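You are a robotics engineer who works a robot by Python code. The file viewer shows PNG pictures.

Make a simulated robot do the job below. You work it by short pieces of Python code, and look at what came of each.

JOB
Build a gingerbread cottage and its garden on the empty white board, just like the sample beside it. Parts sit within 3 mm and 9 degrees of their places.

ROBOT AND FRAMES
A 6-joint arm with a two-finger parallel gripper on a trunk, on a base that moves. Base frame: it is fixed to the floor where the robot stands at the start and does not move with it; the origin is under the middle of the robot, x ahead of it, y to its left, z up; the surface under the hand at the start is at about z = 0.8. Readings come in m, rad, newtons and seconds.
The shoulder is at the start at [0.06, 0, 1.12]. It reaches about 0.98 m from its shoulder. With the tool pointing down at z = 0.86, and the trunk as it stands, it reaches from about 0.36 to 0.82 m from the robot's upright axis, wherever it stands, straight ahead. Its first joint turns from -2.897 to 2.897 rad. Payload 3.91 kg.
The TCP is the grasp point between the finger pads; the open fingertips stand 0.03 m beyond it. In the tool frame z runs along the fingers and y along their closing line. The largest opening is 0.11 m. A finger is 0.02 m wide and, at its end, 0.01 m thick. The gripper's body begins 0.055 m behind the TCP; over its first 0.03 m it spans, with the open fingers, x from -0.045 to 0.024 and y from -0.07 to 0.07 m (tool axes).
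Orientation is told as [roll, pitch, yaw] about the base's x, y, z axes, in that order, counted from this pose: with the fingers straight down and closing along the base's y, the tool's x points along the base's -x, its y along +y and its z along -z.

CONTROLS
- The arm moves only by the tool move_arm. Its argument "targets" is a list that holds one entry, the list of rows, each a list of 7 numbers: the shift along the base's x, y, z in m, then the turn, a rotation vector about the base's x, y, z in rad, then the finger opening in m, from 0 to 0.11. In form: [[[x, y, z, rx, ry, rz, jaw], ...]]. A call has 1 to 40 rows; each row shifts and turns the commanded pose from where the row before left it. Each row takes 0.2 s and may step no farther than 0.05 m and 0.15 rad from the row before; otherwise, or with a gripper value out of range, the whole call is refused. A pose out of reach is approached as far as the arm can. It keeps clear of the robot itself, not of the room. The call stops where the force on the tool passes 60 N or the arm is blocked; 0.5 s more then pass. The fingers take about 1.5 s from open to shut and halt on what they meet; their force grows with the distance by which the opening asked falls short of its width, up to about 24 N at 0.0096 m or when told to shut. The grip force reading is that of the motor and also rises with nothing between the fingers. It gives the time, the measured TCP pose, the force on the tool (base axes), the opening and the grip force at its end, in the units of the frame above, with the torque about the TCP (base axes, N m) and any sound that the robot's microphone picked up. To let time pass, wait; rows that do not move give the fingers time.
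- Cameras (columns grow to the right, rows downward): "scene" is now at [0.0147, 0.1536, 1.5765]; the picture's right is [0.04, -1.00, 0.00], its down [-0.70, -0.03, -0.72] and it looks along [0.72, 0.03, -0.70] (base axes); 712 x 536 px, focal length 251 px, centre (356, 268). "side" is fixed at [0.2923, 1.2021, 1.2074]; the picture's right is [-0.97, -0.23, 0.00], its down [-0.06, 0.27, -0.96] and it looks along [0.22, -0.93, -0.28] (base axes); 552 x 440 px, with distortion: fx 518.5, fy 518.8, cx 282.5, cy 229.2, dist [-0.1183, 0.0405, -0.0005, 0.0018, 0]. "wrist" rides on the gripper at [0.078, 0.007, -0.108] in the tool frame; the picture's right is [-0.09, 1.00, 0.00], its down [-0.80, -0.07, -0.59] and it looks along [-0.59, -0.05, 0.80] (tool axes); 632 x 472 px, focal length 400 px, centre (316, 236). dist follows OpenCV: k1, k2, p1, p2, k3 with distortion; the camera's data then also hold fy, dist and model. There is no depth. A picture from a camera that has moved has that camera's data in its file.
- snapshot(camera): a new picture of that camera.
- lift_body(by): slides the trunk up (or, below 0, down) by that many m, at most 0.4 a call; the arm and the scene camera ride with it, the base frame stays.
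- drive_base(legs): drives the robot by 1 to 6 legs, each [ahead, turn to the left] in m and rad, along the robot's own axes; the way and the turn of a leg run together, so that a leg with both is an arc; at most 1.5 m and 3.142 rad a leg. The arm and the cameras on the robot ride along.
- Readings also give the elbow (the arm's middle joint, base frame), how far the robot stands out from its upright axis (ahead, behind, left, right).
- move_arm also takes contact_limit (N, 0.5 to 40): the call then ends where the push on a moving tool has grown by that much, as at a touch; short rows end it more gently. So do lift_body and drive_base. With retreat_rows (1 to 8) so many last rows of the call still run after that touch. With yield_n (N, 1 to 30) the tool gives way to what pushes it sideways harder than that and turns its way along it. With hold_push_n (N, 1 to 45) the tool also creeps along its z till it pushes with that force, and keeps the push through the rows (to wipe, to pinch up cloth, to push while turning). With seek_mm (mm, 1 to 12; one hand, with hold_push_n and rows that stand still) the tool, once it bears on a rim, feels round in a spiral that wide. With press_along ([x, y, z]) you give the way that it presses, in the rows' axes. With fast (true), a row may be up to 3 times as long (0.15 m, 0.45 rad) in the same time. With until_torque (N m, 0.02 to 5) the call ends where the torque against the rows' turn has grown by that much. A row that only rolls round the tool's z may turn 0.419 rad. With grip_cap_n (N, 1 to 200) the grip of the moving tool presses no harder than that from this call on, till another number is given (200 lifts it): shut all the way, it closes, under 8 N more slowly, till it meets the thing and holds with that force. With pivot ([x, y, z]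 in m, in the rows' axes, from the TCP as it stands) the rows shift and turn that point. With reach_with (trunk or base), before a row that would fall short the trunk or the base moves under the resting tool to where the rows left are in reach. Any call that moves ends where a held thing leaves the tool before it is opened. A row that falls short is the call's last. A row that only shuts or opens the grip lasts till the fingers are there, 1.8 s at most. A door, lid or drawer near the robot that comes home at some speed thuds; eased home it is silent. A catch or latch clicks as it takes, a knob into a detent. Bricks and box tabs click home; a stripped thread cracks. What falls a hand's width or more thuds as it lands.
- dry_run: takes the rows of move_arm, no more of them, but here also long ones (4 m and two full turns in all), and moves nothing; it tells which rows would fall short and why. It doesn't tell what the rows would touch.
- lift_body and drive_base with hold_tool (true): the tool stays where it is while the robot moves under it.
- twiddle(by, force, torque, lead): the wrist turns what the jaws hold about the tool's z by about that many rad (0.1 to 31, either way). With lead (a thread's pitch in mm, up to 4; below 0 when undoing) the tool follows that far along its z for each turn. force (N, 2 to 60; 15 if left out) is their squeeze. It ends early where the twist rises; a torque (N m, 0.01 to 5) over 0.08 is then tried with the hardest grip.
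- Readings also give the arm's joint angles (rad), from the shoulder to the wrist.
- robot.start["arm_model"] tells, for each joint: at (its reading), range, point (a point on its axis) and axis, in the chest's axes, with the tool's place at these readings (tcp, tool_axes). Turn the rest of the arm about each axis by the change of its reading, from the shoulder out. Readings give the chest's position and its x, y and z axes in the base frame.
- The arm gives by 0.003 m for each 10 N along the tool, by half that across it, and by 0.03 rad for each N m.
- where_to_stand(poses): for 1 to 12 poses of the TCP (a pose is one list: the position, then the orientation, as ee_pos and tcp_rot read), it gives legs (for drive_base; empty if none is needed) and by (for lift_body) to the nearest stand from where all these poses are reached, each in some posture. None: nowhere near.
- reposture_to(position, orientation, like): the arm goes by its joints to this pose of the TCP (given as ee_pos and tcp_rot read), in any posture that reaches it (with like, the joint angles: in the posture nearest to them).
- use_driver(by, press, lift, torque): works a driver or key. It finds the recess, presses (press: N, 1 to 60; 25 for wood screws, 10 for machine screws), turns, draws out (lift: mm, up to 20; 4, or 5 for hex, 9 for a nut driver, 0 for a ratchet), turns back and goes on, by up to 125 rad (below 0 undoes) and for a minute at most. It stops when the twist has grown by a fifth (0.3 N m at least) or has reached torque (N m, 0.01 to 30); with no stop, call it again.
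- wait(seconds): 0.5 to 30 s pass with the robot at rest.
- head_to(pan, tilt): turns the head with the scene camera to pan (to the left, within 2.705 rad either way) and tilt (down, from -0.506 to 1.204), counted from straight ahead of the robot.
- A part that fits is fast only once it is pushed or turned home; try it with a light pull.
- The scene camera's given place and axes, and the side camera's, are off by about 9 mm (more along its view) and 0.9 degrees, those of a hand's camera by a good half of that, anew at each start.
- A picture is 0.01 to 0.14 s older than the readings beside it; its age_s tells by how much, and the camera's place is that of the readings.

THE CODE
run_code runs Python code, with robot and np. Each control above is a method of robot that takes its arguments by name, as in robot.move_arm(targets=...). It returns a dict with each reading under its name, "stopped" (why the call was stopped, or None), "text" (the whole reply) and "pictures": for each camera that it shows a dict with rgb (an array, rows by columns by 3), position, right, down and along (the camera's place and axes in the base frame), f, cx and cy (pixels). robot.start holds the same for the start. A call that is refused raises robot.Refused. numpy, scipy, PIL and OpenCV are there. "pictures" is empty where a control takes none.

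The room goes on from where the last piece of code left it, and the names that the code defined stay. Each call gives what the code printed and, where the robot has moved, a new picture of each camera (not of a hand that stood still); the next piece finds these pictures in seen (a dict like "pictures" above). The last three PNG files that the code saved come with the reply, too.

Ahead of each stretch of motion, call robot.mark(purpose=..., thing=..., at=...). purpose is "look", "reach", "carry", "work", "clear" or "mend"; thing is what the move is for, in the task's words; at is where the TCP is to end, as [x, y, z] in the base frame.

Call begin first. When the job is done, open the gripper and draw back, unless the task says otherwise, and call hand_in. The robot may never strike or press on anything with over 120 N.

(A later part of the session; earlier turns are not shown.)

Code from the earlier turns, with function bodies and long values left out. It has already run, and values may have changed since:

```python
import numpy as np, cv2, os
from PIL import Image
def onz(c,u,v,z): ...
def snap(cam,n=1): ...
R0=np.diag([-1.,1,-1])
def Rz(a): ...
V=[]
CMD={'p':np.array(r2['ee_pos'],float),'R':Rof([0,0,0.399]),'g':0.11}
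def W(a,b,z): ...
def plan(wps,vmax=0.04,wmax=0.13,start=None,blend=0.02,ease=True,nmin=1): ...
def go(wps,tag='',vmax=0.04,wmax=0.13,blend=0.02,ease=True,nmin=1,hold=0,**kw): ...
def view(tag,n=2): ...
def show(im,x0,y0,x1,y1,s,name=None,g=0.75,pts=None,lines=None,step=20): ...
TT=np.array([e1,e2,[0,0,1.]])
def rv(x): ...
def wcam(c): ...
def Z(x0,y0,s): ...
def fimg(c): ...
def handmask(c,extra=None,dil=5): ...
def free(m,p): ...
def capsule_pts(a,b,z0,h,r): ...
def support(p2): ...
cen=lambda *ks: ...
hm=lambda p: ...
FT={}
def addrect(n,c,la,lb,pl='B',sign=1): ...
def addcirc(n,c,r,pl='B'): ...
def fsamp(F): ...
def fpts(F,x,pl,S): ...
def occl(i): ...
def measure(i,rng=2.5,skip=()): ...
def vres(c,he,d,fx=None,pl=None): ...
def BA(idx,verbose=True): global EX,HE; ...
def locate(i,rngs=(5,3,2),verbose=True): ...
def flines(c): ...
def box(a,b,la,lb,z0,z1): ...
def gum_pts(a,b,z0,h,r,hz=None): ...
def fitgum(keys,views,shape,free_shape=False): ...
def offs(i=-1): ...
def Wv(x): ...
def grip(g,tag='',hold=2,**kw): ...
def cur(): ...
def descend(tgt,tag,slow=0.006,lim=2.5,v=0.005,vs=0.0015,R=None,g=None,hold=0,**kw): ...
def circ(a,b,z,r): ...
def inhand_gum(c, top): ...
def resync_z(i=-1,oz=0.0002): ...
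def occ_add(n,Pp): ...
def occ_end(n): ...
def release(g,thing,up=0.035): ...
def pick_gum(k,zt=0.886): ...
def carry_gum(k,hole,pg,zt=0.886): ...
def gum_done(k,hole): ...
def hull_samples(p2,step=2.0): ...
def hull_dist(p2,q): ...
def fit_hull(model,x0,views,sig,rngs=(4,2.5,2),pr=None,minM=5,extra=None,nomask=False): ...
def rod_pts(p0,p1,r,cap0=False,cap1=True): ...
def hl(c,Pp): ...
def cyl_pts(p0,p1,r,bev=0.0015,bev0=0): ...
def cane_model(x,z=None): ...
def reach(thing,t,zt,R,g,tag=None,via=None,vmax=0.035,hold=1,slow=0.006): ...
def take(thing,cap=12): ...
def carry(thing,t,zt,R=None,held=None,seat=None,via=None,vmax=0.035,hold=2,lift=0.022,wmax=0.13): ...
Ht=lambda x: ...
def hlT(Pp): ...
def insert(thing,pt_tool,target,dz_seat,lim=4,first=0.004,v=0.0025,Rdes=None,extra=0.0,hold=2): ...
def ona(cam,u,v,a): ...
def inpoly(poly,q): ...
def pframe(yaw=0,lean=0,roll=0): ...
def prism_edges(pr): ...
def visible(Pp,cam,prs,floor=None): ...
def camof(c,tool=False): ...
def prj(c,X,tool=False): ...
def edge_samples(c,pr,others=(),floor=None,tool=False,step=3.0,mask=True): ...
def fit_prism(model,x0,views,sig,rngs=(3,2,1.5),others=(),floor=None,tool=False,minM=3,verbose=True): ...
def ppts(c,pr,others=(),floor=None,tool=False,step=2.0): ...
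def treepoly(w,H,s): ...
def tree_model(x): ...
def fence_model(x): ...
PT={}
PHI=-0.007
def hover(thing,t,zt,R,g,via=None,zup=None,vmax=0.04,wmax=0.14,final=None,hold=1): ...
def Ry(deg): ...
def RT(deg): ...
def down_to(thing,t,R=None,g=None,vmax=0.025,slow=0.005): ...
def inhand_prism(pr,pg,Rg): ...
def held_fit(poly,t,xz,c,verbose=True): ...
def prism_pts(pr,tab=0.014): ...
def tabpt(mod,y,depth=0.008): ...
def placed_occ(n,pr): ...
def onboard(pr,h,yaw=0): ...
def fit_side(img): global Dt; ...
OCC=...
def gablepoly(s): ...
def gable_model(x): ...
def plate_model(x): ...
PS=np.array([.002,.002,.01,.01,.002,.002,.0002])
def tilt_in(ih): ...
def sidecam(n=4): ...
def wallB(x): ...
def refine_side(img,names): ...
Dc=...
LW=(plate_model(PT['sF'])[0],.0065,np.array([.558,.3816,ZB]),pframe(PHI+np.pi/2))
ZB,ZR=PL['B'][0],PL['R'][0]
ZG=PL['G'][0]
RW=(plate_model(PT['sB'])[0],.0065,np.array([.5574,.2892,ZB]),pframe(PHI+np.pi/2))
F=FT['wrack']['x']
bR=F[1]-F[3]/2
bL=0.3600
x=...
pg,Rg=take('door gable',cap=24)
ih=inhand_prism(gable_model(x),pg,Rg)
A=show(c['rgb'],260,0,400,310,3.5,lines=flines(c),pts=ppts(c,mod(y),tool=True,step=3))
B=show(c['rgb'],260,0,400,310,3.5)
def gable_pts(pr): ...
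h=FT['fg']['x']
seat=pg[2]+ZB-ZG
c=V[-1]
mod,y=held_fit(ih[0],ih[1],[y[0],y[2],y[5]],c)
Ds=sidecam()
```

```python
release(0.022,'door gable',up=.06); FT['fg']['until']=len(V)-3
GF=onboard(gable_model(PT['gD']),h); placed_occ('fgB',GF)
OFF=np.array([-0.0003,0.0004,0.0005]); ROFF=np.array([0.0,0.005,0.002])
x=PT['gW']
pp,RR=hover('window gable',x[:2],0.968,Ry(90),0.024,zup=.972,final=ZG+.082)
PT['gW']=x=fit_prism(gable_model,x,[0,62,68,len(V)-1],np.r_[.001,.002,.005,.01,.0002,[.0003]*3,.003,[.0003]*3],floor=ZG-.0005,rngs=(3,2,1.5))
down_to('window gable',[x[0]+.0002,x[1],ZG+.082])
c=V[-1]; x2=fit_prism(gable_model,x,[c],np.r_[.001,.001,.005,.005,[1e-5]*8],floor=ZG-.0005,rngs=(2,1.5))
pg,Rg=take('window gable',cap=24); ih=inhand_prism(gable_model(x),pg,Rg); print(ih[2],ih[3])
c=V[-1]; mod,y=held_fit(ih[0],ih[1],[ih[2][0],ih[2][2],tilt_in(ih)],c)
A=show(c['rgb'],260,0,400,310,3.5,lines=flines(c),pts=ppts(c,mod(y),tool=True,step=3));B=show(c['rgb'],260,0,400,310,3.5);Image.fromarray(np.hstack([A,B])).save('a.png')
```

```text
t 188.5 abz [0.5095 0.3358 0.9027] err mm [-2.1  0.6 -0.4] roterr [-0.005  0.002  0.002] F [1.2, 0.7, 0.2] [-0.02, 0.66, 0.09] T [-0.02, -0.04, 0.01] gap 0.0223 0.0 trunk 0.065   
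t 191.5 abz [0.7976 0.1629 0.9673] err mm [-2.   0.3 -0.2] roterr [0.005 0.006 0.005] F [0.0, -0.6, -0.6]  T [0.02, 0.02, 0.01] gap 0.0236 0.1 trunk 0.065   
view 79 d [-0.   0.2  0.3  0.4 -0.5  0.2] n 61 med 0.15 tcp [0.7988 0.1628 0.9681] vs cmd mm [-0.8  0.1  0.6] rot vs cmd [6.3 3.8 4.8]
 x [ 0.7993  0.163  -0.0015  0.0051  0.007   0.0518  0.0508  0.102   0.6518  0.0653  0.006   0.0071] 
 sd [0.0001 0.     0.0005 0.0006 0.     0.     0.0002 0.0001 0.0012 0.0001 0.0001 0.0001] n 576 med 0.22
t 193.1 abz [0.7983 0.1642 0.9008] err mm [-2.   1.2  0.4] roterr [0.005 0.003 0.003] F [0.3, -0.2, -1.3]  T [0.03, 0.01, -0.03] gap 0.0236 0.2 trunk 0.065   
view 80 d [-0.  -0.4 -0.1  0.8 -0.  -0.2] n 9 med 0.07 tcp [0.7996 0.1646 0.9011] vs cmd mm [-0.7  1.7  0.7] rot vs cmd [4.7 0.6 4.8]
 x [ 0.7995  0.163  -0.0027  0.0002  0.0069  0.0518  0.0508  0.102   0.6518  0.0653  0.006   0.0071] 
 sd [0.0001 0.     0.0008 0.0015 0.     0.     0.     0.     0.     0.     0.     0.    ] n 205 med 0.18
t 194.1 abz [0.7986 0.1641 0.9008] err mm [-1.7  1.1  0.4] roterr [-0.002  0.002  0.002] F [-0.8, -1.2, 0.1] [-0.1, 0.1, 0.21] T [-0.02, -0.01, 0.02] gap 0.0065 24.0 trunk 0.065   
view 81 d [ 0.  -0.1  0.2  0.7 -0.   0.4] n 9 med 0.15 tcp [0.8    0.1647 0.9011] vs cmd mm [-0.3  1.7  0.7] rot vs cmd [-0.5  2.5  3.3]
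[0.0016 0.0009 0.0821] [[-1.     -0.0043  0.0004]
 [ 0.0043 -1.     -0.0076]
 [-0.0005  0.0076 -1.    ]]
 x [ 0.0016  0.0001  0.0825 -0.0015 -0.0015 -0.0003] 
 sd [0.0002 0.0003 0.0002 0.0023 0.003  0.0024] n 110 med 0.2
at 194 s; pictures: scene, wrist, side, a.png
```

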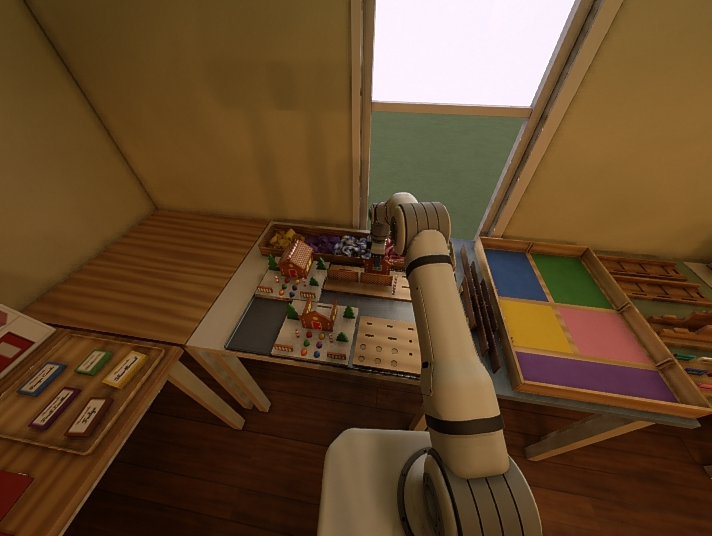

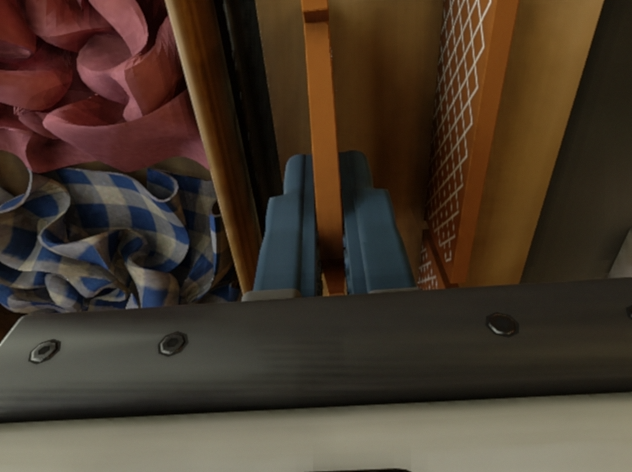

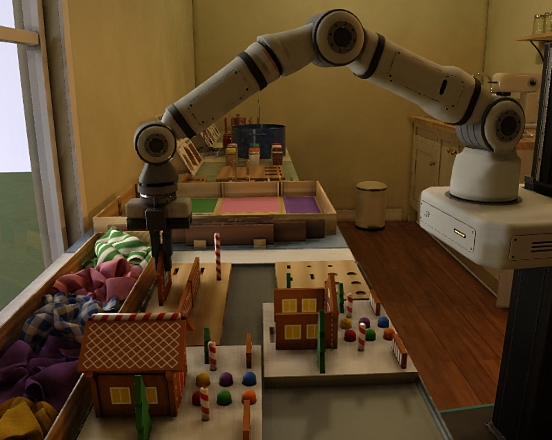

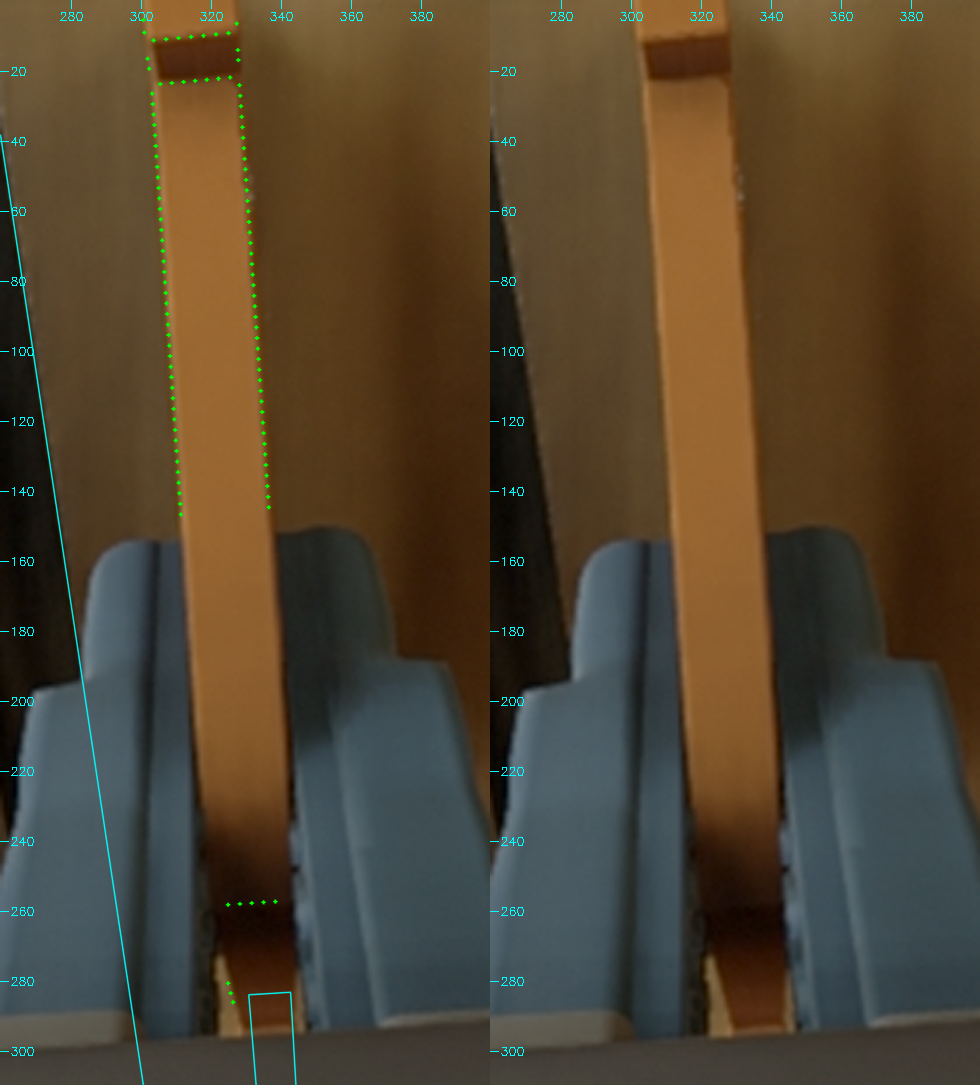

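```python
h=FT['bg']['x']; occ_end('gabW'); seat=pg[2]+ZB-ZG
OFF=np.array([-0.0006,0.0010,0.0005])
pp,RR=carry('window gable',[h[0]+.0035,h[1]+y[0]+.0003,seat+.018],0.997,R=Ry(90),held=gable_pts(mod(y)),seat=seat,vmax=.04,lift=.02)
addrect('s_gW',[.7994,.163],.0076,.0527,pl='G'); FT['s_gW']['since']=len(V)
c=V[-1]; mod,y=held_fit(ih[0],ih[1],[y[0],y[2],y[5]],c)
def gableB(x): return gablepoly(PT['gW'][5:]),.0068,np.array([x[0],x[1],ZB+x[4]]),pframe(PHI+x[2],x[3],x[5])
xf=fit_prism(gableB,[*FT['fg']['x'][:2],0,0,0,0],[c],[.001,.001,.01,.03,.0005,.005],others=[LW,RW],floor=ZB-.0005,rngs=(4,2.5,1.5)); print('front gable off mm',(xf[:2]-FT['fg']['x'][:2])*1e3)
show(c['rgb'],200,0,632,310,3,'a.png',lines=flines(c),pts=np.vstack([ppts(c,mod(y),tool=True,step=4),ppts(c,gableB(xf),[LW,RW],floor=ZB,step=4)]));
Ds=sidecam(); show(Ds['rgb'],245,250,355,365,9,'b.png');
```

```text
t 197.4 abz [0.6051 0.3375 0.923 ] err mm [-2.3  1.6  1.8] roterr [-0.002  0.002  0.002] F [0.3, 0.8, -0.1] [0.63, 0.18, -0.87] T [-0.02, 0.02, -0.02] gap 0.0065 23.8 trunk 0.065   
view 82 d [-0.1  0.1 -0.  -0.3 -0.2 -0.3] n 16 med 0.08 tcp [0.6056 0.3372 0.9222] vs cmd mm [-1.8  1.3  1. ] rot vs cmd [-0.1  1.8  3.5]
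 x [ 0.0017 -0.0001  0.0819 -0.0017  0.0041  0.0003] 
 sd [0.0002 0.0002 0.0002 0.0014 0.0027 0.0023] n 112 med 0.25
 x [ 0.512   0.3344  0.0038 -0.0094 -0.0002 -0.0054] 
 sd [0.0002 0.0003 0.0016 0.0021 0.0004 0.0014] n 146 med 0.15
front gable off mm [ 0.5989 -1.1867]
at 197 s; pictures: scene, wrist, side, a.png, b.png
```

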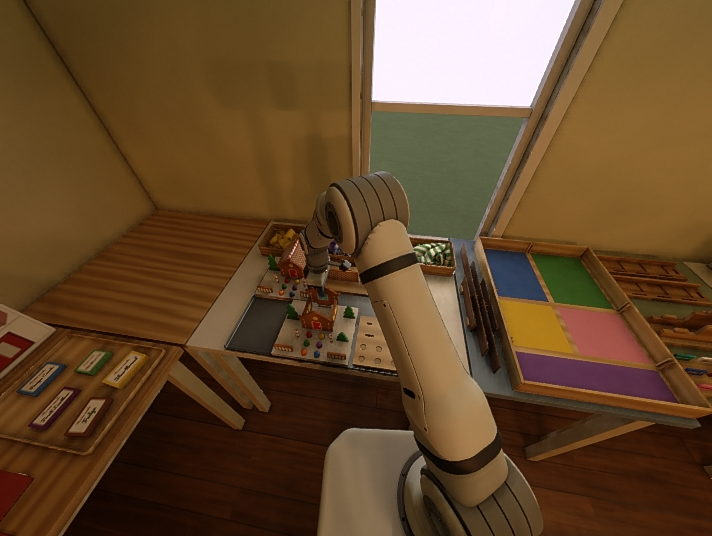

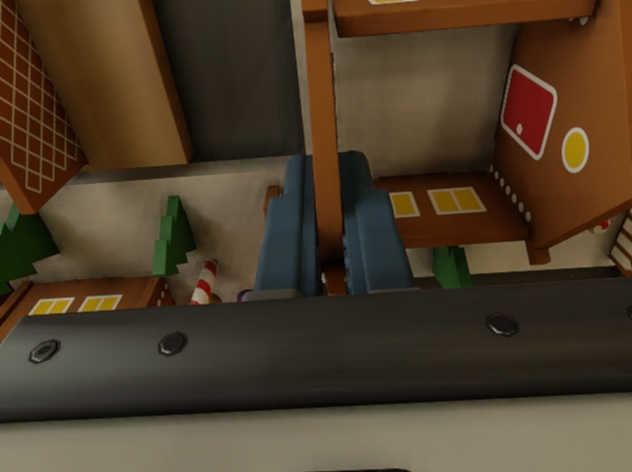

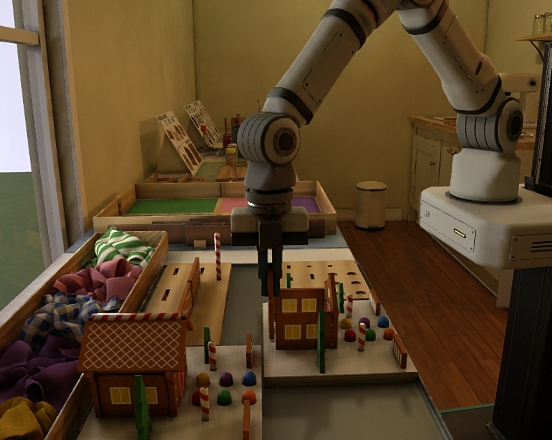

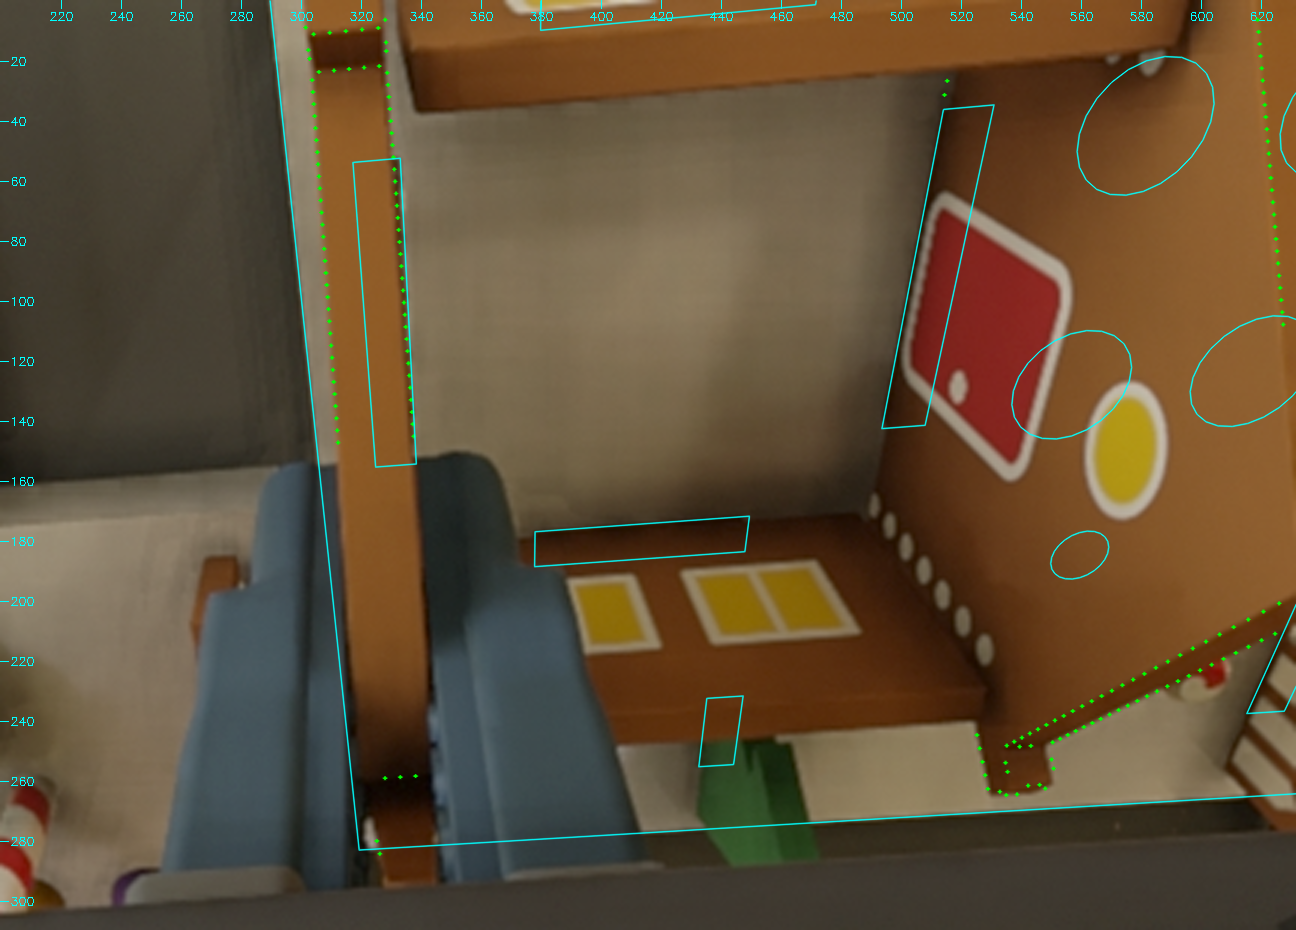

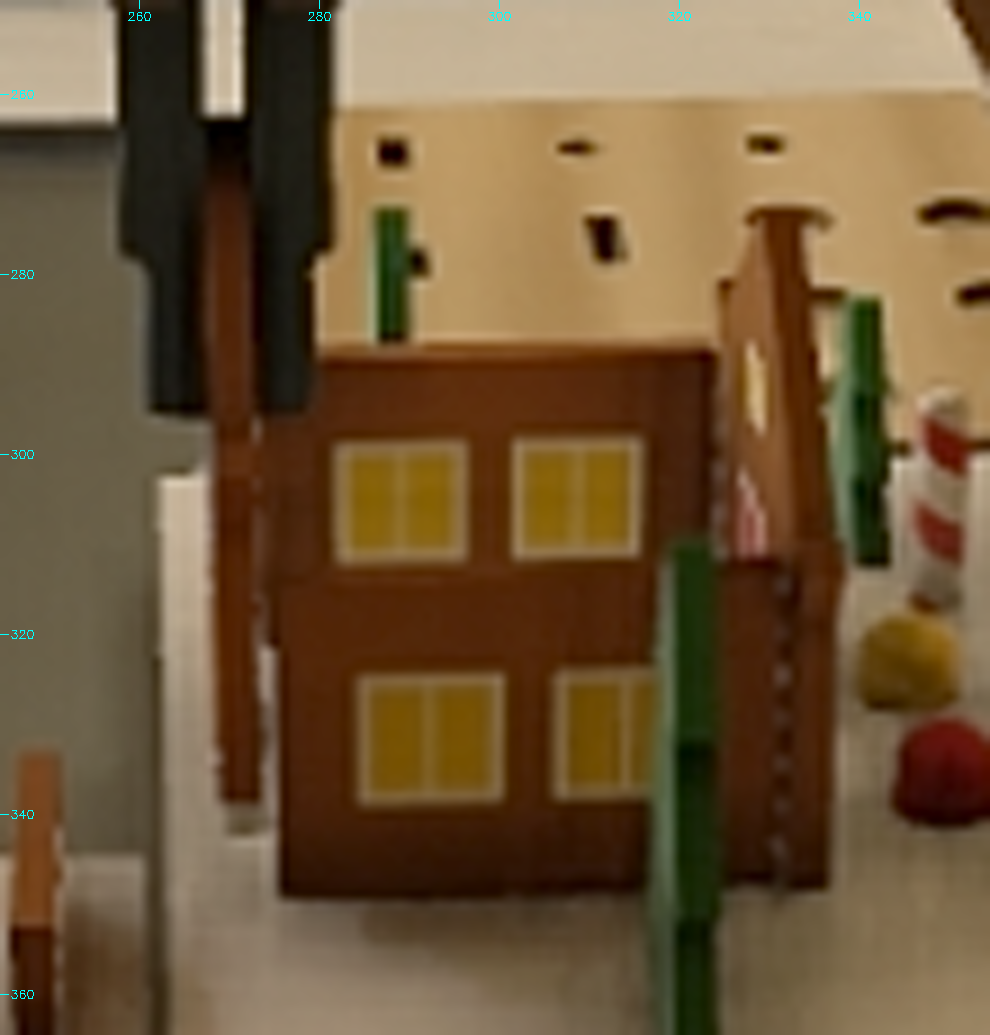

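```python
y[4]=0.001; y[1]=0.0; y[2]=.0823
r=insert('window gable',tabpt(mod,y),[h[0]+.0001,h[1]+.0004],seat,first=0.003,lim=7,v=.0018,extra=0.0006)
Ds=sidecam(); show(Ds['rgb'],245,250,355,365,9,'b.png');
```

```text
corr mm [ -2.4797  -0.0629 -19.0575]
t 200.2 abz [0.6041 0.3371 0.9031] err mm [-0.9  1.3  0.9] roterr [-0.002  0.004  0.002] F [-0.4, -0.5, -0.1] [-0.94, -0.64, 0.01] T [-0.04, 0.04, -0.04] gap 0.0065 23.8 trunk 0.065   
view 83 d [ 0.1  0.2  0.  -0.4  0.1 -0.3] n 14 med 0.12 tcp [0.6039 0.3372 0.903 ] vs cmd mm [-1.1  1.4  0.8] rot vs cmd [-0.   3.6  3.2]
height over seat mm -0.7 xy off mm [0.5732 0.1328]
at 200 s; pictures: scene, wrist, side, b.png
```

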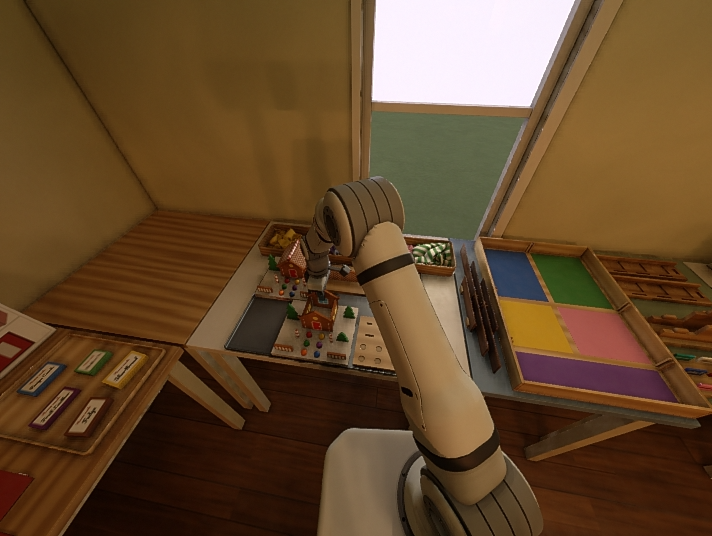

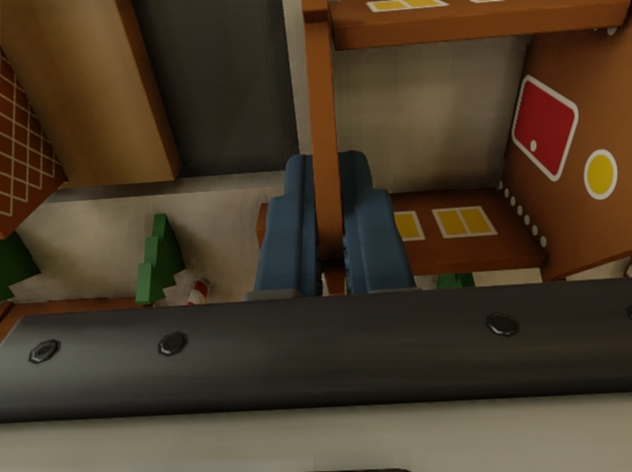

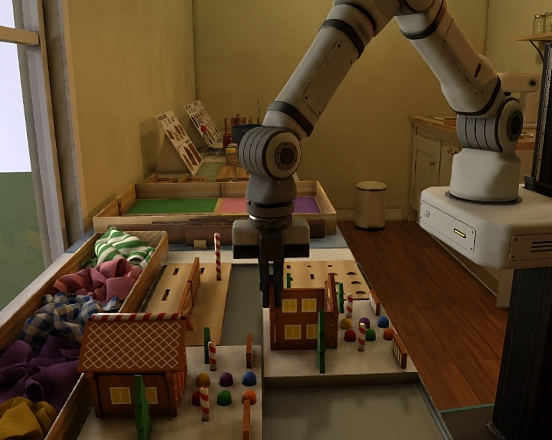

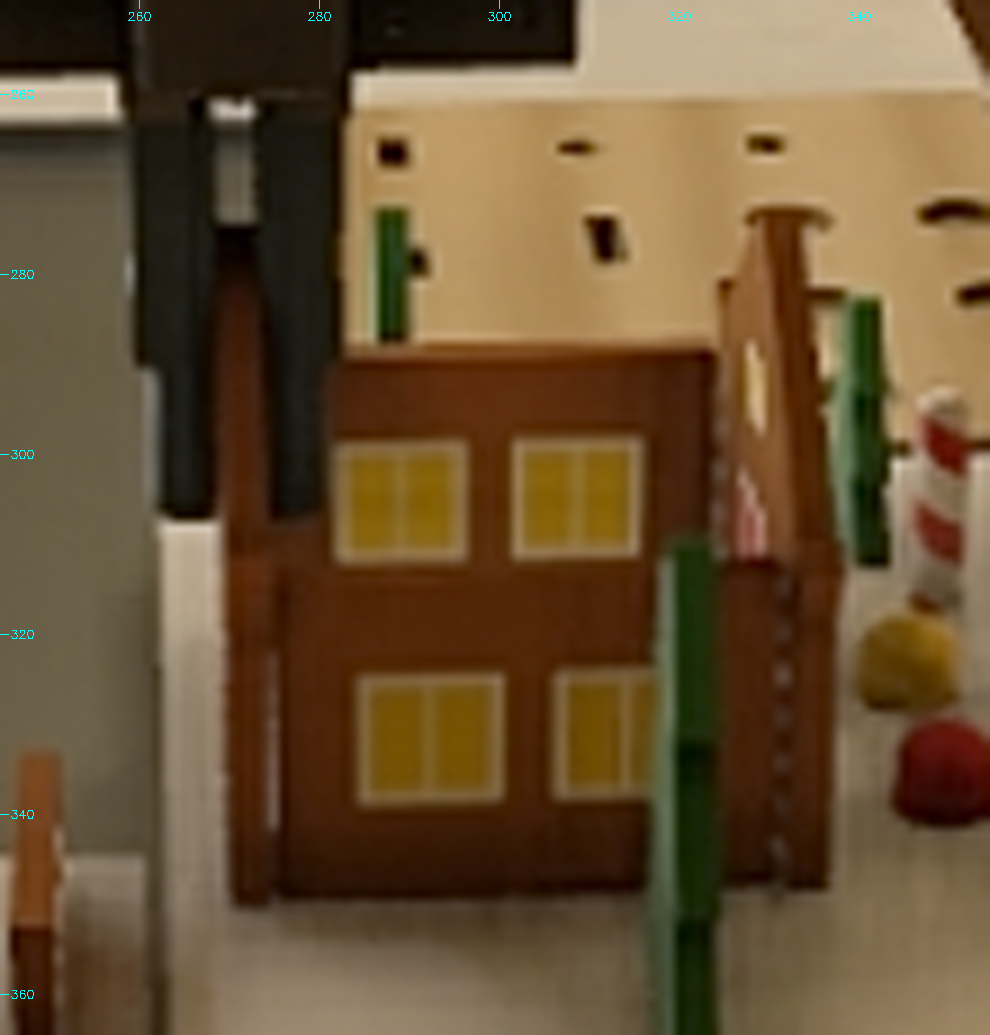

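```python
GSH=PT['gW'][5:].copy(); GW_,GH1,GH,AL,LS,HH,LWk=GSH; print(GSH,np.degrees(AL))
def roof_prism(ac,bc,side,Wd,L=.1232,t=.0066,ds=0,dt=0,beta=0,yaw=0):
    # side=+1: left (larger b). origin at the middle of the eave edge, w axis up the slope
    d=np.array([0,side*np.cos(AL),-np.sin(AL)]); n=np.array([0,side*np.sin(AL),np.cos(AL)])
    hinge=np.array([0,0,GH])+(LS-ds)*d+dt*n
    w=-d*np.cos(beta)+n*np.sin(beta); nn=n*np.cos(beta)+d*np.sin(beta)
    Q=Rz(PHI+yaw); M=Q@np.c_[[1,0,0],nn,w]
    return np.array([(-L/2,0),(L/2,0),(L/2,Wd),(-L/2,Wd)]),t,np.array([ac,bc,ZB])+Q@(hinge+nn*t/2),M
# sample offset from its fence and gumdrops
c=V[43]; cw=wcam(c); z2=Z(0,0,2)
for k,uv,hole in(('blue',(428,475),'gFR'),('purple',(347,481),'gMR'),('yellow',(267,488),'gBR'),('red',(304,568),'gBL'),('green',(378,563),'gML')):
    print(k,onz(cw,*z2(*uv),ZB+.006)[:2]-FT[hole]['x'][:2])
Ds0=dict(Dc,rgb=snap('side',8)['rgb'])
SO=np.array([.2168,.1505])
def sample_parts(so,Wd=.064,da=0):
    G=lambda h:(gablepoly(GSH),.0066,np.array([h[0]+so[0],h[1]+so[1],ZB]),pframe(PHI))
    cc=(FT['fg']['x'][:2]+FT['bg']['x'][:2])/2+so
    return [G(FT['fg']['x']),G(FT['bg']['x']),roof_prism(cc[0]+da,cc[1],1,Wd),roof_prism(cc[0]+da,cc[1],-1,Wd)]
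prs=sample_parts(SO)
show(Ds0['rgb'],70,305,200,425,9,'a.png',pts=np.vstack([ppts(Ds0,p_,prs,floor=ZB,step=2) for p_ in prs]));
```

```text
[0.0518 0.0508 0.102  0.6518 0.0653 0.006  0.0071] 37.3448064091968
blue [0.2163 0.1519]
purple [0.2159 0.152 ]
yellow [0.2157 0.1526]
red [0.2151 0.1515]
green [0.2156 0.1513]
at 200 s; pictures: a.png
```

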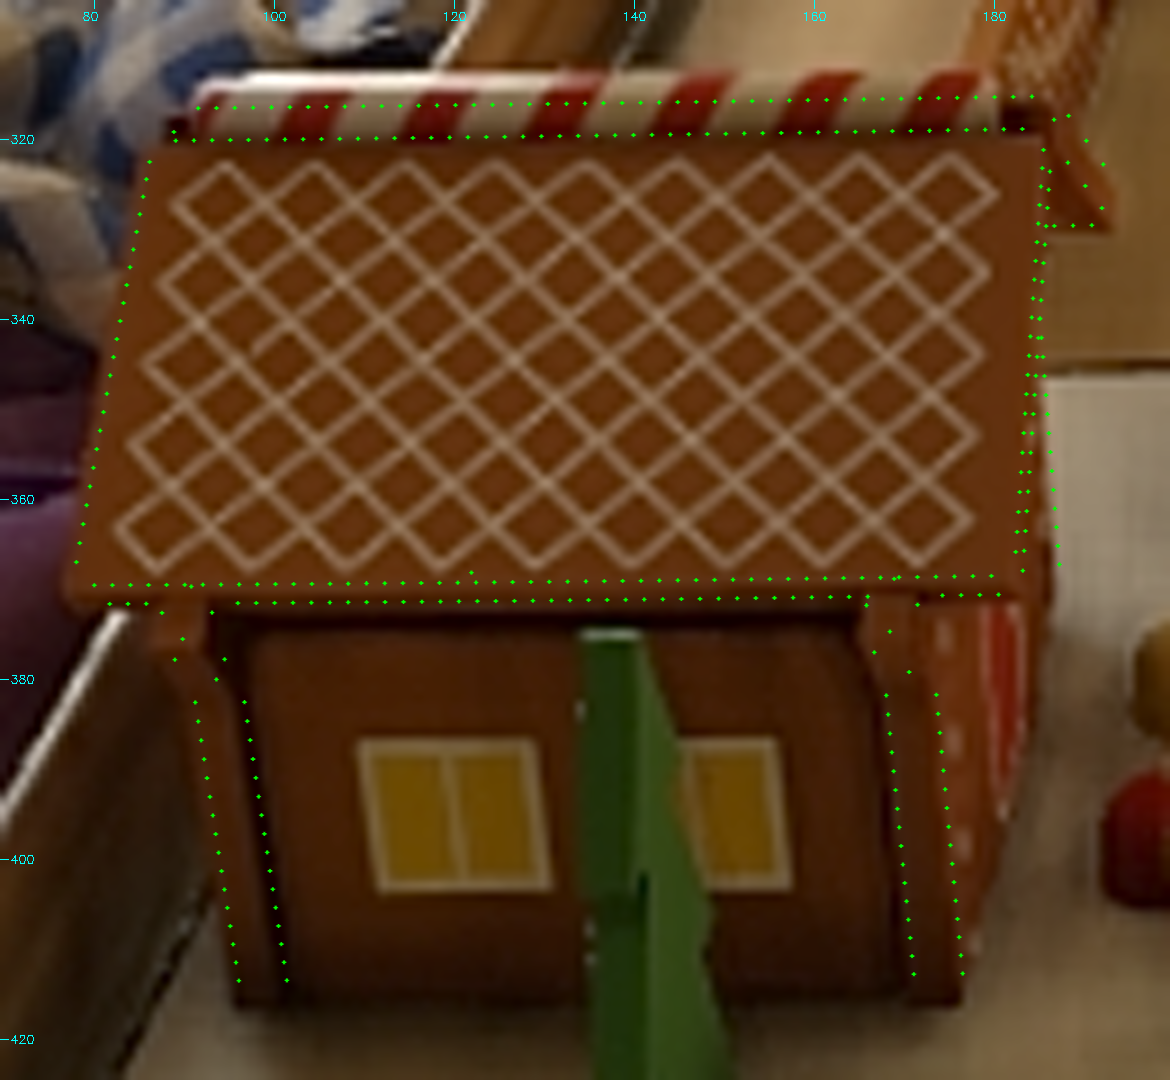

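```python
from scipy.spatial import cKDTree
def prism_cloud(pr,step=.002):
    poly,t,o,M=pr; poly=np.array(poly); L=[]
    for p,q in zip(poly,np.roll(poly,-1,0)):
        n=max(2,int(np.linalg.norm(q-p)/step)+1); e=np.linspace(p,q,n)
        for s in np.linspace(-t/2,t/2,4): L.append(np.c_[e[:,0],np.full(n,s),e[:,1]])
    g=np.stack(np.meshgrid(np.arange(poly[:,0].min(),poly[:,0].max(),step),np.arange(poly[:,1].min(),poly[:,1].max(),step)),-1).reshape(-1,2); g=g[inpoly(poly,g)]
    for s in(-t/2,t/2): L.append(np.c_[g[:,0],np.full(len(g),s),g[:,1]])
    return o+np.vstack(L)@M.T
def box_cloud(lo,hi,step=.004):
    ax=[np.linspace(l,h_,max(2,int((h_-l)/step)+1)) for l,h_ in zip(lo,hi)]; G=np.stack(np.meshgrid(*ax,indexing='ij'),-1); m=np.zeros(G.shape[:3],bool)
    m[0]=m[-1]=m[:,0]=m[:,-1]=m[:,:,0]=m[:,:,-1]=True; return G[m]
def hand_cloud(g):
    H_={}
    H_['fing']=np.vstack([box_cloud([-.01,g/2,.004],[.01,g/2+.0105,.03],.0015),box_cloud([-.011,g/2,-.055],[.011,g/2+.016,.004],.003)]); H_['fing']=np.vstack([H_['fing'],H_['fing']*[1,-1,1]])
    H_['body']=np.vstack([box_cloud([-.045,-.07,-.085],[.024,.07,-.055]),box_cloud([-.047,-.07,-.115],[.035,.07,-.085],.006),box_cloud([.055,-.018,-.135],[.105,.03,-.088],.006),box_cloud([-.048,-.058,-.255],[.048,.058,-.115],.01)])
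    return H_
SO=np.array([.2165,.1518])
GB=onboard(gable_model(PT['gW']),FT['bg']['x'])
def rodbox(a,b,z0,z1,r=.005): return box_cloud([a-r,b-r,z0],[a+r,b+r,z1],.002)
OBS={'gF':prism_cloud(GF,.0015),'gB':prism_cloud(GB,.0015),'walls':np.vstack([prism_cloud(LW),prism_cloud(RW)]),
 'trees':np.vstack([prism_cloud(onboard(tree_model(PT[k]),FT[h_]['x'][:2]+s)) for k,h_ in(('tall','tL'),('mid','tBR'),('small','tFR')) for s in(0*SO,SO)]),
 'canes':np.vstack([rodbox(*(FT[k]['x'][:2]+s),ZB,ZB+.044) for k in('cL','cR') for s in(0*SO,SO)]),
 'sample':np.vstack([prism_cloud(p_,.003) for p_ in sample_parts(SO)]+[box_cloud([.715,.482,.92],[.83,.492,.935])]),
 'r1':prism_cloud(plate_model(PT['r1'])),'r2':prism_cloud(plate_model(PT['r2'])),'rod':rodbox(.7035,.09,ZG,.918),
 'box':box_cloud([.835,-.15,.8],[1.0,.7,.9],.01),'floor':box_cloud([.39,-.16,.80],[.84,.7,.822],.008),'fences':np.vstack([prism_cloud(onboard(fence_model(PT['f1']),FT[h_]['x'][:2]+s)) for h_ in('feL','feR') for s in(0*SO,SO)])}
TREE={k:cKDTree(v) for k,v in OBS.items()}
def poses_of(rows,start=None,sub=3):
    s=start or CMD; p=s['p'].copy();R=s['R'].copy();g=s['g']; out=[]
    for k,r_ in enumerate(rows):
        for j in range(sub):
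            p=p+np.array(r_[:3])/sub; R=rv(np.array(r_[3:6])/sub)@R; out.append((k,TT@p+OFF,rv(ROFF)@TT@R,r_[6]))
    return out
def clearance(rows,held=None,skip=(),gap=None,start=None,frm=0):
    best={}
    for k,p,R,g in poses_of(rows,start):
        if k<frm: continue
        H_=hand_cloud(gap if gap is not None else g)
        if held is not None: H_['held']=held
        for hn,hc in H_.items():
            Q=p+hc@R.T
            for n,T_ in TREE.items():
                if n in skip: continue
                d=T_.query(Q,distance_upper_bound=.03)[0].min()
                if d<best.get((hn,n),(0.03,))[0]: best[(hn,n)]=(d,k)
    print({f'{a}-{b}':(round(d*1e3,1),k) for (a,b),(d,k) in best.items()})
def Rcmd(Rt): return TT.T@rv(-ROFF)@Rt
def Rtilt(side,beta=0,frac=1,yaw=0): return Rz(PHI)@rv([side*(np.pi/2-AL-beta)*frac,0,0])@Rz(np.radians(yaw))@R0
print(Rtilt(1)[:,2],Rtilt(-1)[:,2])
HC_=(FT['fg']['x'][:2]+FT['bg']['x'][:2])/2; print(HC_)
def tcp_for(pr,Rt,o_tool): return pr[2]-Rt@o_tool
o_t=np.array([0,0,.074]); heldc=prism_cloud((np.array([(-.0616,0),(.0616,0),(.0616,.064),(-.0616,.064)]),.0066,o_t,np.diag([-1.,-1,-1])))
for side,key,beta in((1,'r1',0),(-1,'r2',np.radians(13))):
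    x=PT[key]; st={'p':Wv(np.array([x[0],x[1],.881])-OFF),'R':Ry(90),'g':0.}
    pre=tcp_for(roof_prism(*HC_,side,.064,ds=.004,dt=.012,beta=beta),Rtilt(side,beta),o_t)
    wps=[(Wv([x[0],x[1],.945]),None,None),(Wv([.68,(x[1]+.335)/2,1.005]),Rcmd(Rtilt(side,beta,.35,45)),None),(Wv(pre+[.012,0,.045]),Rcmd(Rtilt(side,beta)),None),(Wv(pre-OFF),None,None)]
    rows,end=plan(wps,start=st,blend=.015); print(side,len(rows),pre); clearance(rows,heldc,skip=(key,'floor'),gap=.0066,start=st)
    rows0,_=plan([(st['p']+[0,0,.1],None,0.)],ease=False); 
    dr=robot.dry_run(targets=[[[*(st['p']-CMD['p']),0,0,0,0.]]+rows]); print(dr['text'])
```

```text
[ 0.0056  0.795  -0.6066] [-0.0056 -0.795  -0.6066]
[0.5574 0.3353]
1 18 [0.5574 0.3345 0.9435]
{'held-r2': (np.float64(8.5), 0), 'held-gB': (np.float64(2.0), 11), 'held-gF': (np.float64(7.7), 17), 'held-walls': (np.float64(17.7), 17), 'held-trees': (np.float64(27.2), 17)}
every row is in reach
-1 18 [0.5573 0.3239 0.9551]
{'held-r1': (np.float64(2.0), 2), 'held-rod': (np.float64(22.9), 3), 'held-gF': (np.float64(7.7), 17), 'held-gB': (np.float64(7.2), 17), 'held-walls': (np.float64(17.2), 17)}
every row is in reach
at 200 s; pictures: scene, wrist, side
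```

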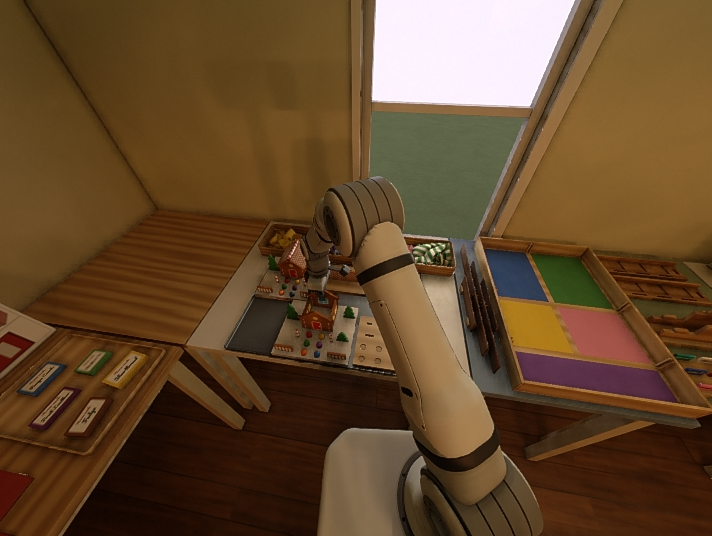

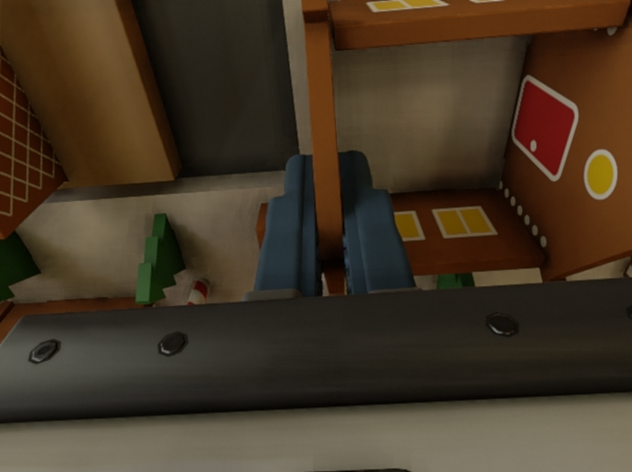

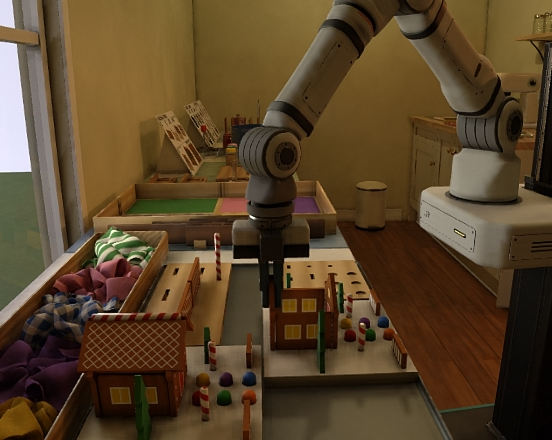

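```python
release(0.022,'window gable',up=.06); FT['bg']['until']=len(V)-3; placed_occ('bgB',GB)
OFF=np.array([-0.0008,0.0008,0.0006]); ROFF=np.array([0.0,0.004,0.003])
x=PT['r1']; p=cur(); robot.mark(purpose='reach',thing='left roof panel',at=list(W(x[0],x[1],ZG+.062)))
go([(Wv([p[0],p[1],.965]),None,None),(Wv([.65,.32,.972]),Ry(90),.024)],'leave bg',blend=.012); c=view('leave bg'); locate(len(V)-1); iL=len(V)-1
pp,RR=hover('left roof panel',[x[0]+.0005,x[1]],0.922,Ry(90),0.024,via=[(Wv([.73,.297,.955]),None,None)],final=ZG+.062)
PT['r1']=x=fit_prism(plate_model,x,[38,44,68,74,82,iL,len(V)-1],PS,floor=ZG-.0005,rngs=(2,1.5))
down_to('left roof panel',[x[0]+.0005,x[1],ZG+.062])
pg,Rg=take('left roof panel',cap=24); ih=inhand_prism(plate_model(x),pg,Rg); print(ih[2],ih[3])
xb=fit_prism(gableB,[*FT['bg']['x'][:2],0,0,0,0],[iL],[.001,.001,.01,.03,.0005,.003],others=[LW,RW],floor=ZB-.0005,rngs=(4,2.5,1.5)); print('back gable off mm',(xb[:2]-FT['bg']['x'][:2])*1e3)
xf=fit_prism(gableB,[*FT['fg']['x'][:2],0,0,0,0],[iL,82,83],[.001,.001,.01,.03,.0005,.003],others=[LW,RW,GB],floor=ZB-.0005,rngs=(3,2,1.5)); print('front gable off mm',(xf[:2]-FT['fg']['x'][:2])*1e3)
c=V[iL]; show(c['rgb'],260,0,632,310,3.5,'a.png',pts=np.vstack([ppts(c,gableB(xb),[LW,RW],floor=ZB,step=4),ppts(c,gableB(xf),[LW,RW,GB],floor=ZB,step=4)]));
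```

```text
t 201.0 abz [0.6044 0.3365 0.9027] err mm [-0.5  0.7  0.5] roterr [-0.002  0.004  0.002] F [0.0, -0.5, -0.7] [-0.33, -0.04, 0.16] T [0.02, 0.02, -0.04] gap 0.0226 0.0 trunk 0.065   
t 202.7 abz [0.6488 0.3206 0.9724] err mm [-1.2  0.6  0.4] roterr [0.001 0.004 0.007] F [-0.5, 0.9, -0.6]  T [0.0, 0.01, 0.0] gap 0.0245 0.1 trunk 0.065   
view 84 d [ 0.1  0.2 -0.3 -0.2  0.  -0. ] n 54 med 0.12 tcp [0.6492 0.321  0.9729] vs cmd mm [-0.8  1.   0.9] rot vs cmd [1.2 4.6 6.5]
t 204.2 abz [0.7463 0.2926 0.9228] err mm [0.4 0.3 1.4] roterr [0.001 0.004 0.007] F [-0.1, -0.2, 0.1]  T [-0.03, -0.01, 0.02] gap 0.0245 0.1 trunk 0.065   
view 85 d [ 0.   0.3 -0.2 -0.3  0.2 -0. ] n 46 med 0.2 tcp [0.7461 0.2938 0.9233] vs cmd mm [0.2 1.5 1.9] rot vs cmd [1.7 5.2 6.6]
 x [ 0.7448  0.2931 -0.0036  0.0127  0.1233  0.0524  0.0068] 
 sd [0.     0.     0.0003 0.0006 0.0001 0.     0.    ] n 836 med 0.28
t 205.5 abz [0.7449 0.2931 0.8791] err mm [-0.2  1.5  0. ] roterr [0.001 0.004 0.007] F [0.4, -1.2, 0.3]  T [-0.03, 0.0, 0.01] gap 0.0245 0.2 trunk 0.065   
view 86 d [-0.1  0.1 -0.1 -0.5  0.2  0.4] n 40 med 0.3 tcp [0.7453 0.2932 0.88  ] vs cmd mm [0.2 1.6 1. ] rot vs cmd [1.4 4.6 6.3]
t 206.3 abz [0.7449 0.2933 0.8789] err mm [-0.2  1.7 -0.2] roterr [0.001 0.004 0.007] F [-0.2, 0.2, 0.2] [0.11, -0.38, 0.16] T [-0.03, -0.02, 0.0] gap 0.006 24.6 trunk 0.065   
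view 87 d [-0.1  0.2 -0.2 -0.5  0.2 -0. ] n 44 med 0.28 tcp [0.7454 0.2934 0.8794] vs cmd mm [0.3 1.8 0.3] rot vs cmd [1.3 4.8 6.2]
[0.0004 0.0005 0.0604] [[-1.     -0.0002 -0.0013]
 [ 0.0002 -0.9999 -0.0119]
 [ 0.0013  0.0119 -0.9999]]
 x [ 0.6042  0.335   0.0004 -0.0028 -0.0009 -0.0016] 
 sd [0.0004 0.0002 0.0027 0.0038 0.0003 0.0024] n 132 med 0.38
back gable off mm [ 0.8633 -0.0419]
 x [ 0.5108  0.3348  0.0008  0.0027 -0.0006 -0.0057] 
 sd [0.0001 0.0002 0.0009 0.001  0.0002 0.001 ] n 268 med 0.16
front gable off mm [-0.6468 -0.775 ]
at 206 s; pictures: scene, wrist, side, a.png
```

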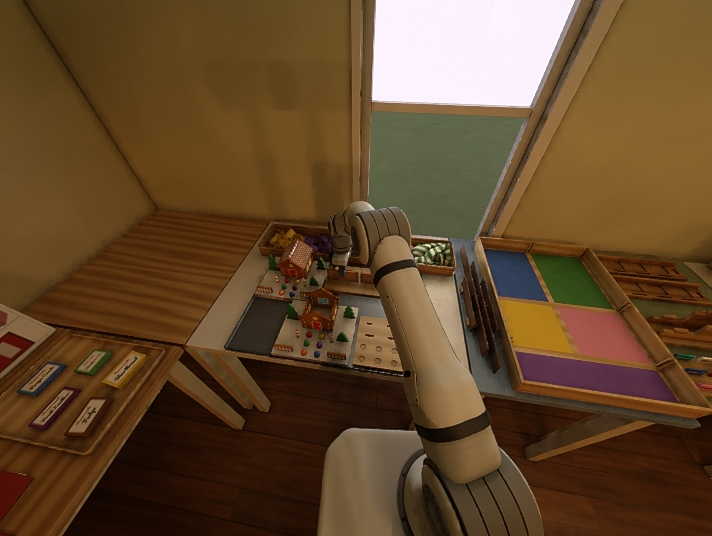

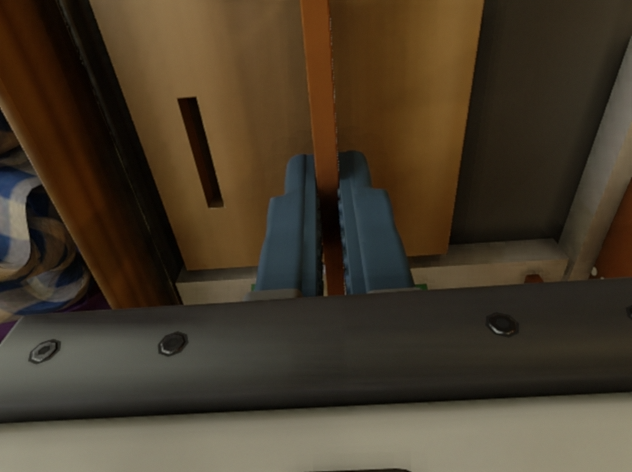

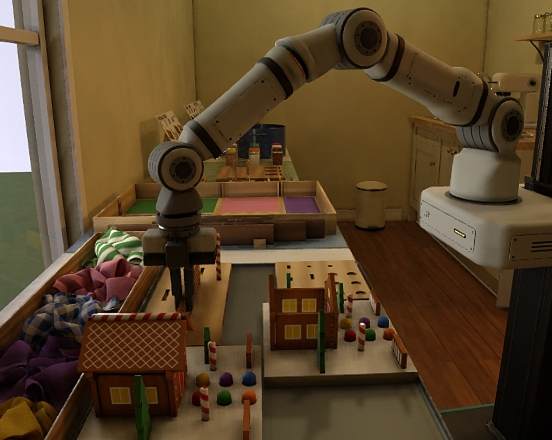

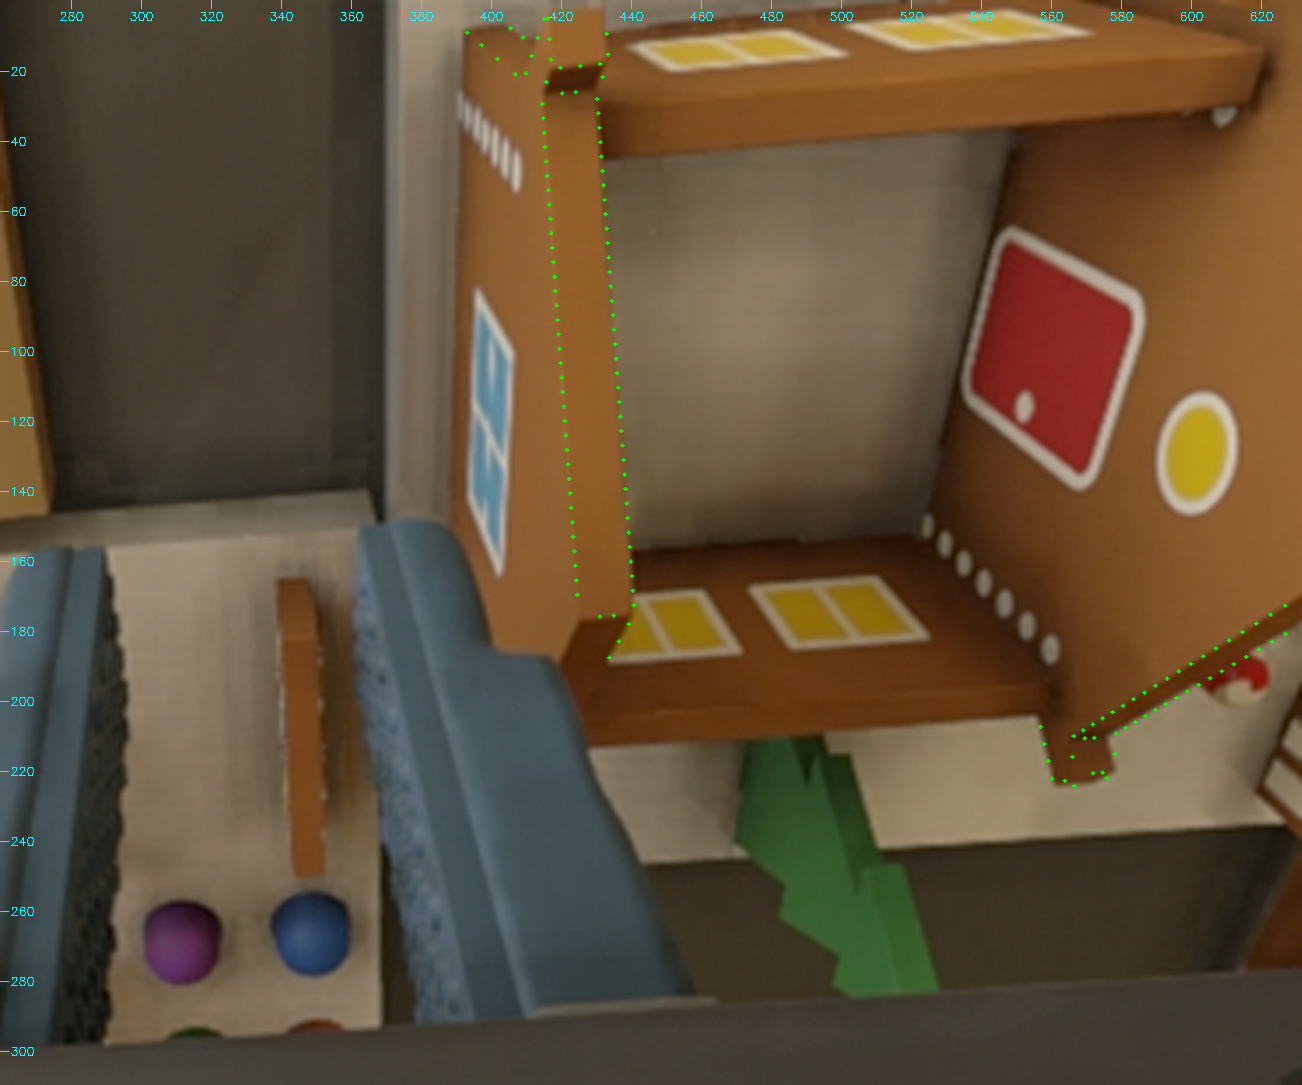

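```python
GH=GSH[2]-0.0006
GF=gableB(xf); GB=gableB(xb)
occ_end('roof1'); WD=.064
o_t=np.array([ih[2][0],0,ih[2][2]-PT['r1'][5]+WD]); print(o_t)
def held_roof(o_t,Wd=None,L=.1232): 
    Wd=Wd or WD; return np.array([(-L/2,0),(L/2,0),(L/2,Wd),(-L/2,Wd)]),.0066,o_t,np.diag([-1.,-1,-1])
heldc=prism_cloud(held_roof(o_t)); OFF=np.array([-0.0008,0.0008,0.0006])
side=1; Rt=Rtilt(side); pre=tcp_for(roof_prism(*HC_,side,WD,ds=.004,dt=.012),Rt,o_t); fin=tcp_for(roof_prism(*HC_,side,WD),Rt,o_t)
p=cur()
rows0,e0=plan([(Wv(p+[0,0,.02]),None,None)],vmax=.011,ease=False)
rows,end=plan([(Wv([p[0],p[1],.955]),None,None),(Wv([.69,.31,1.015]),Rcmd(Rtilt(side,0,.35,45)),None),(Wv(pre+[.015,-.003,.058]),Rcmd(Rtilt(side,0,.93,3)),None),(Wv(pre-OFF+[0,0,.02]),Rcmd(Rt),None),(Wv(pre-OFF),None,None)],start=e0,blend=.015,vmax=.035)
rows=rows0+rows+[[0,0,0,0,0,0,0.]]*2
clearance(rows,heldc,skip=('r1','floor'),gap=.0066); dr=robot.dry_run(targets=[rows]); print(len(rows),dr['text'])
```

```text
[0.0004 0.     0.072 ]
{'held-r2': (np.float64(7.3), 0), 'held-gB': (np.float64(6.6), 19), 'held-gF': (np.float64(7.1), 19), 'held-walls': (np.float64(17.1), 19), 'held-trees': (np.float64(26.9), 19)}
22 every row is in reach
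at 206 s; pictures: scene, wrist, side
```

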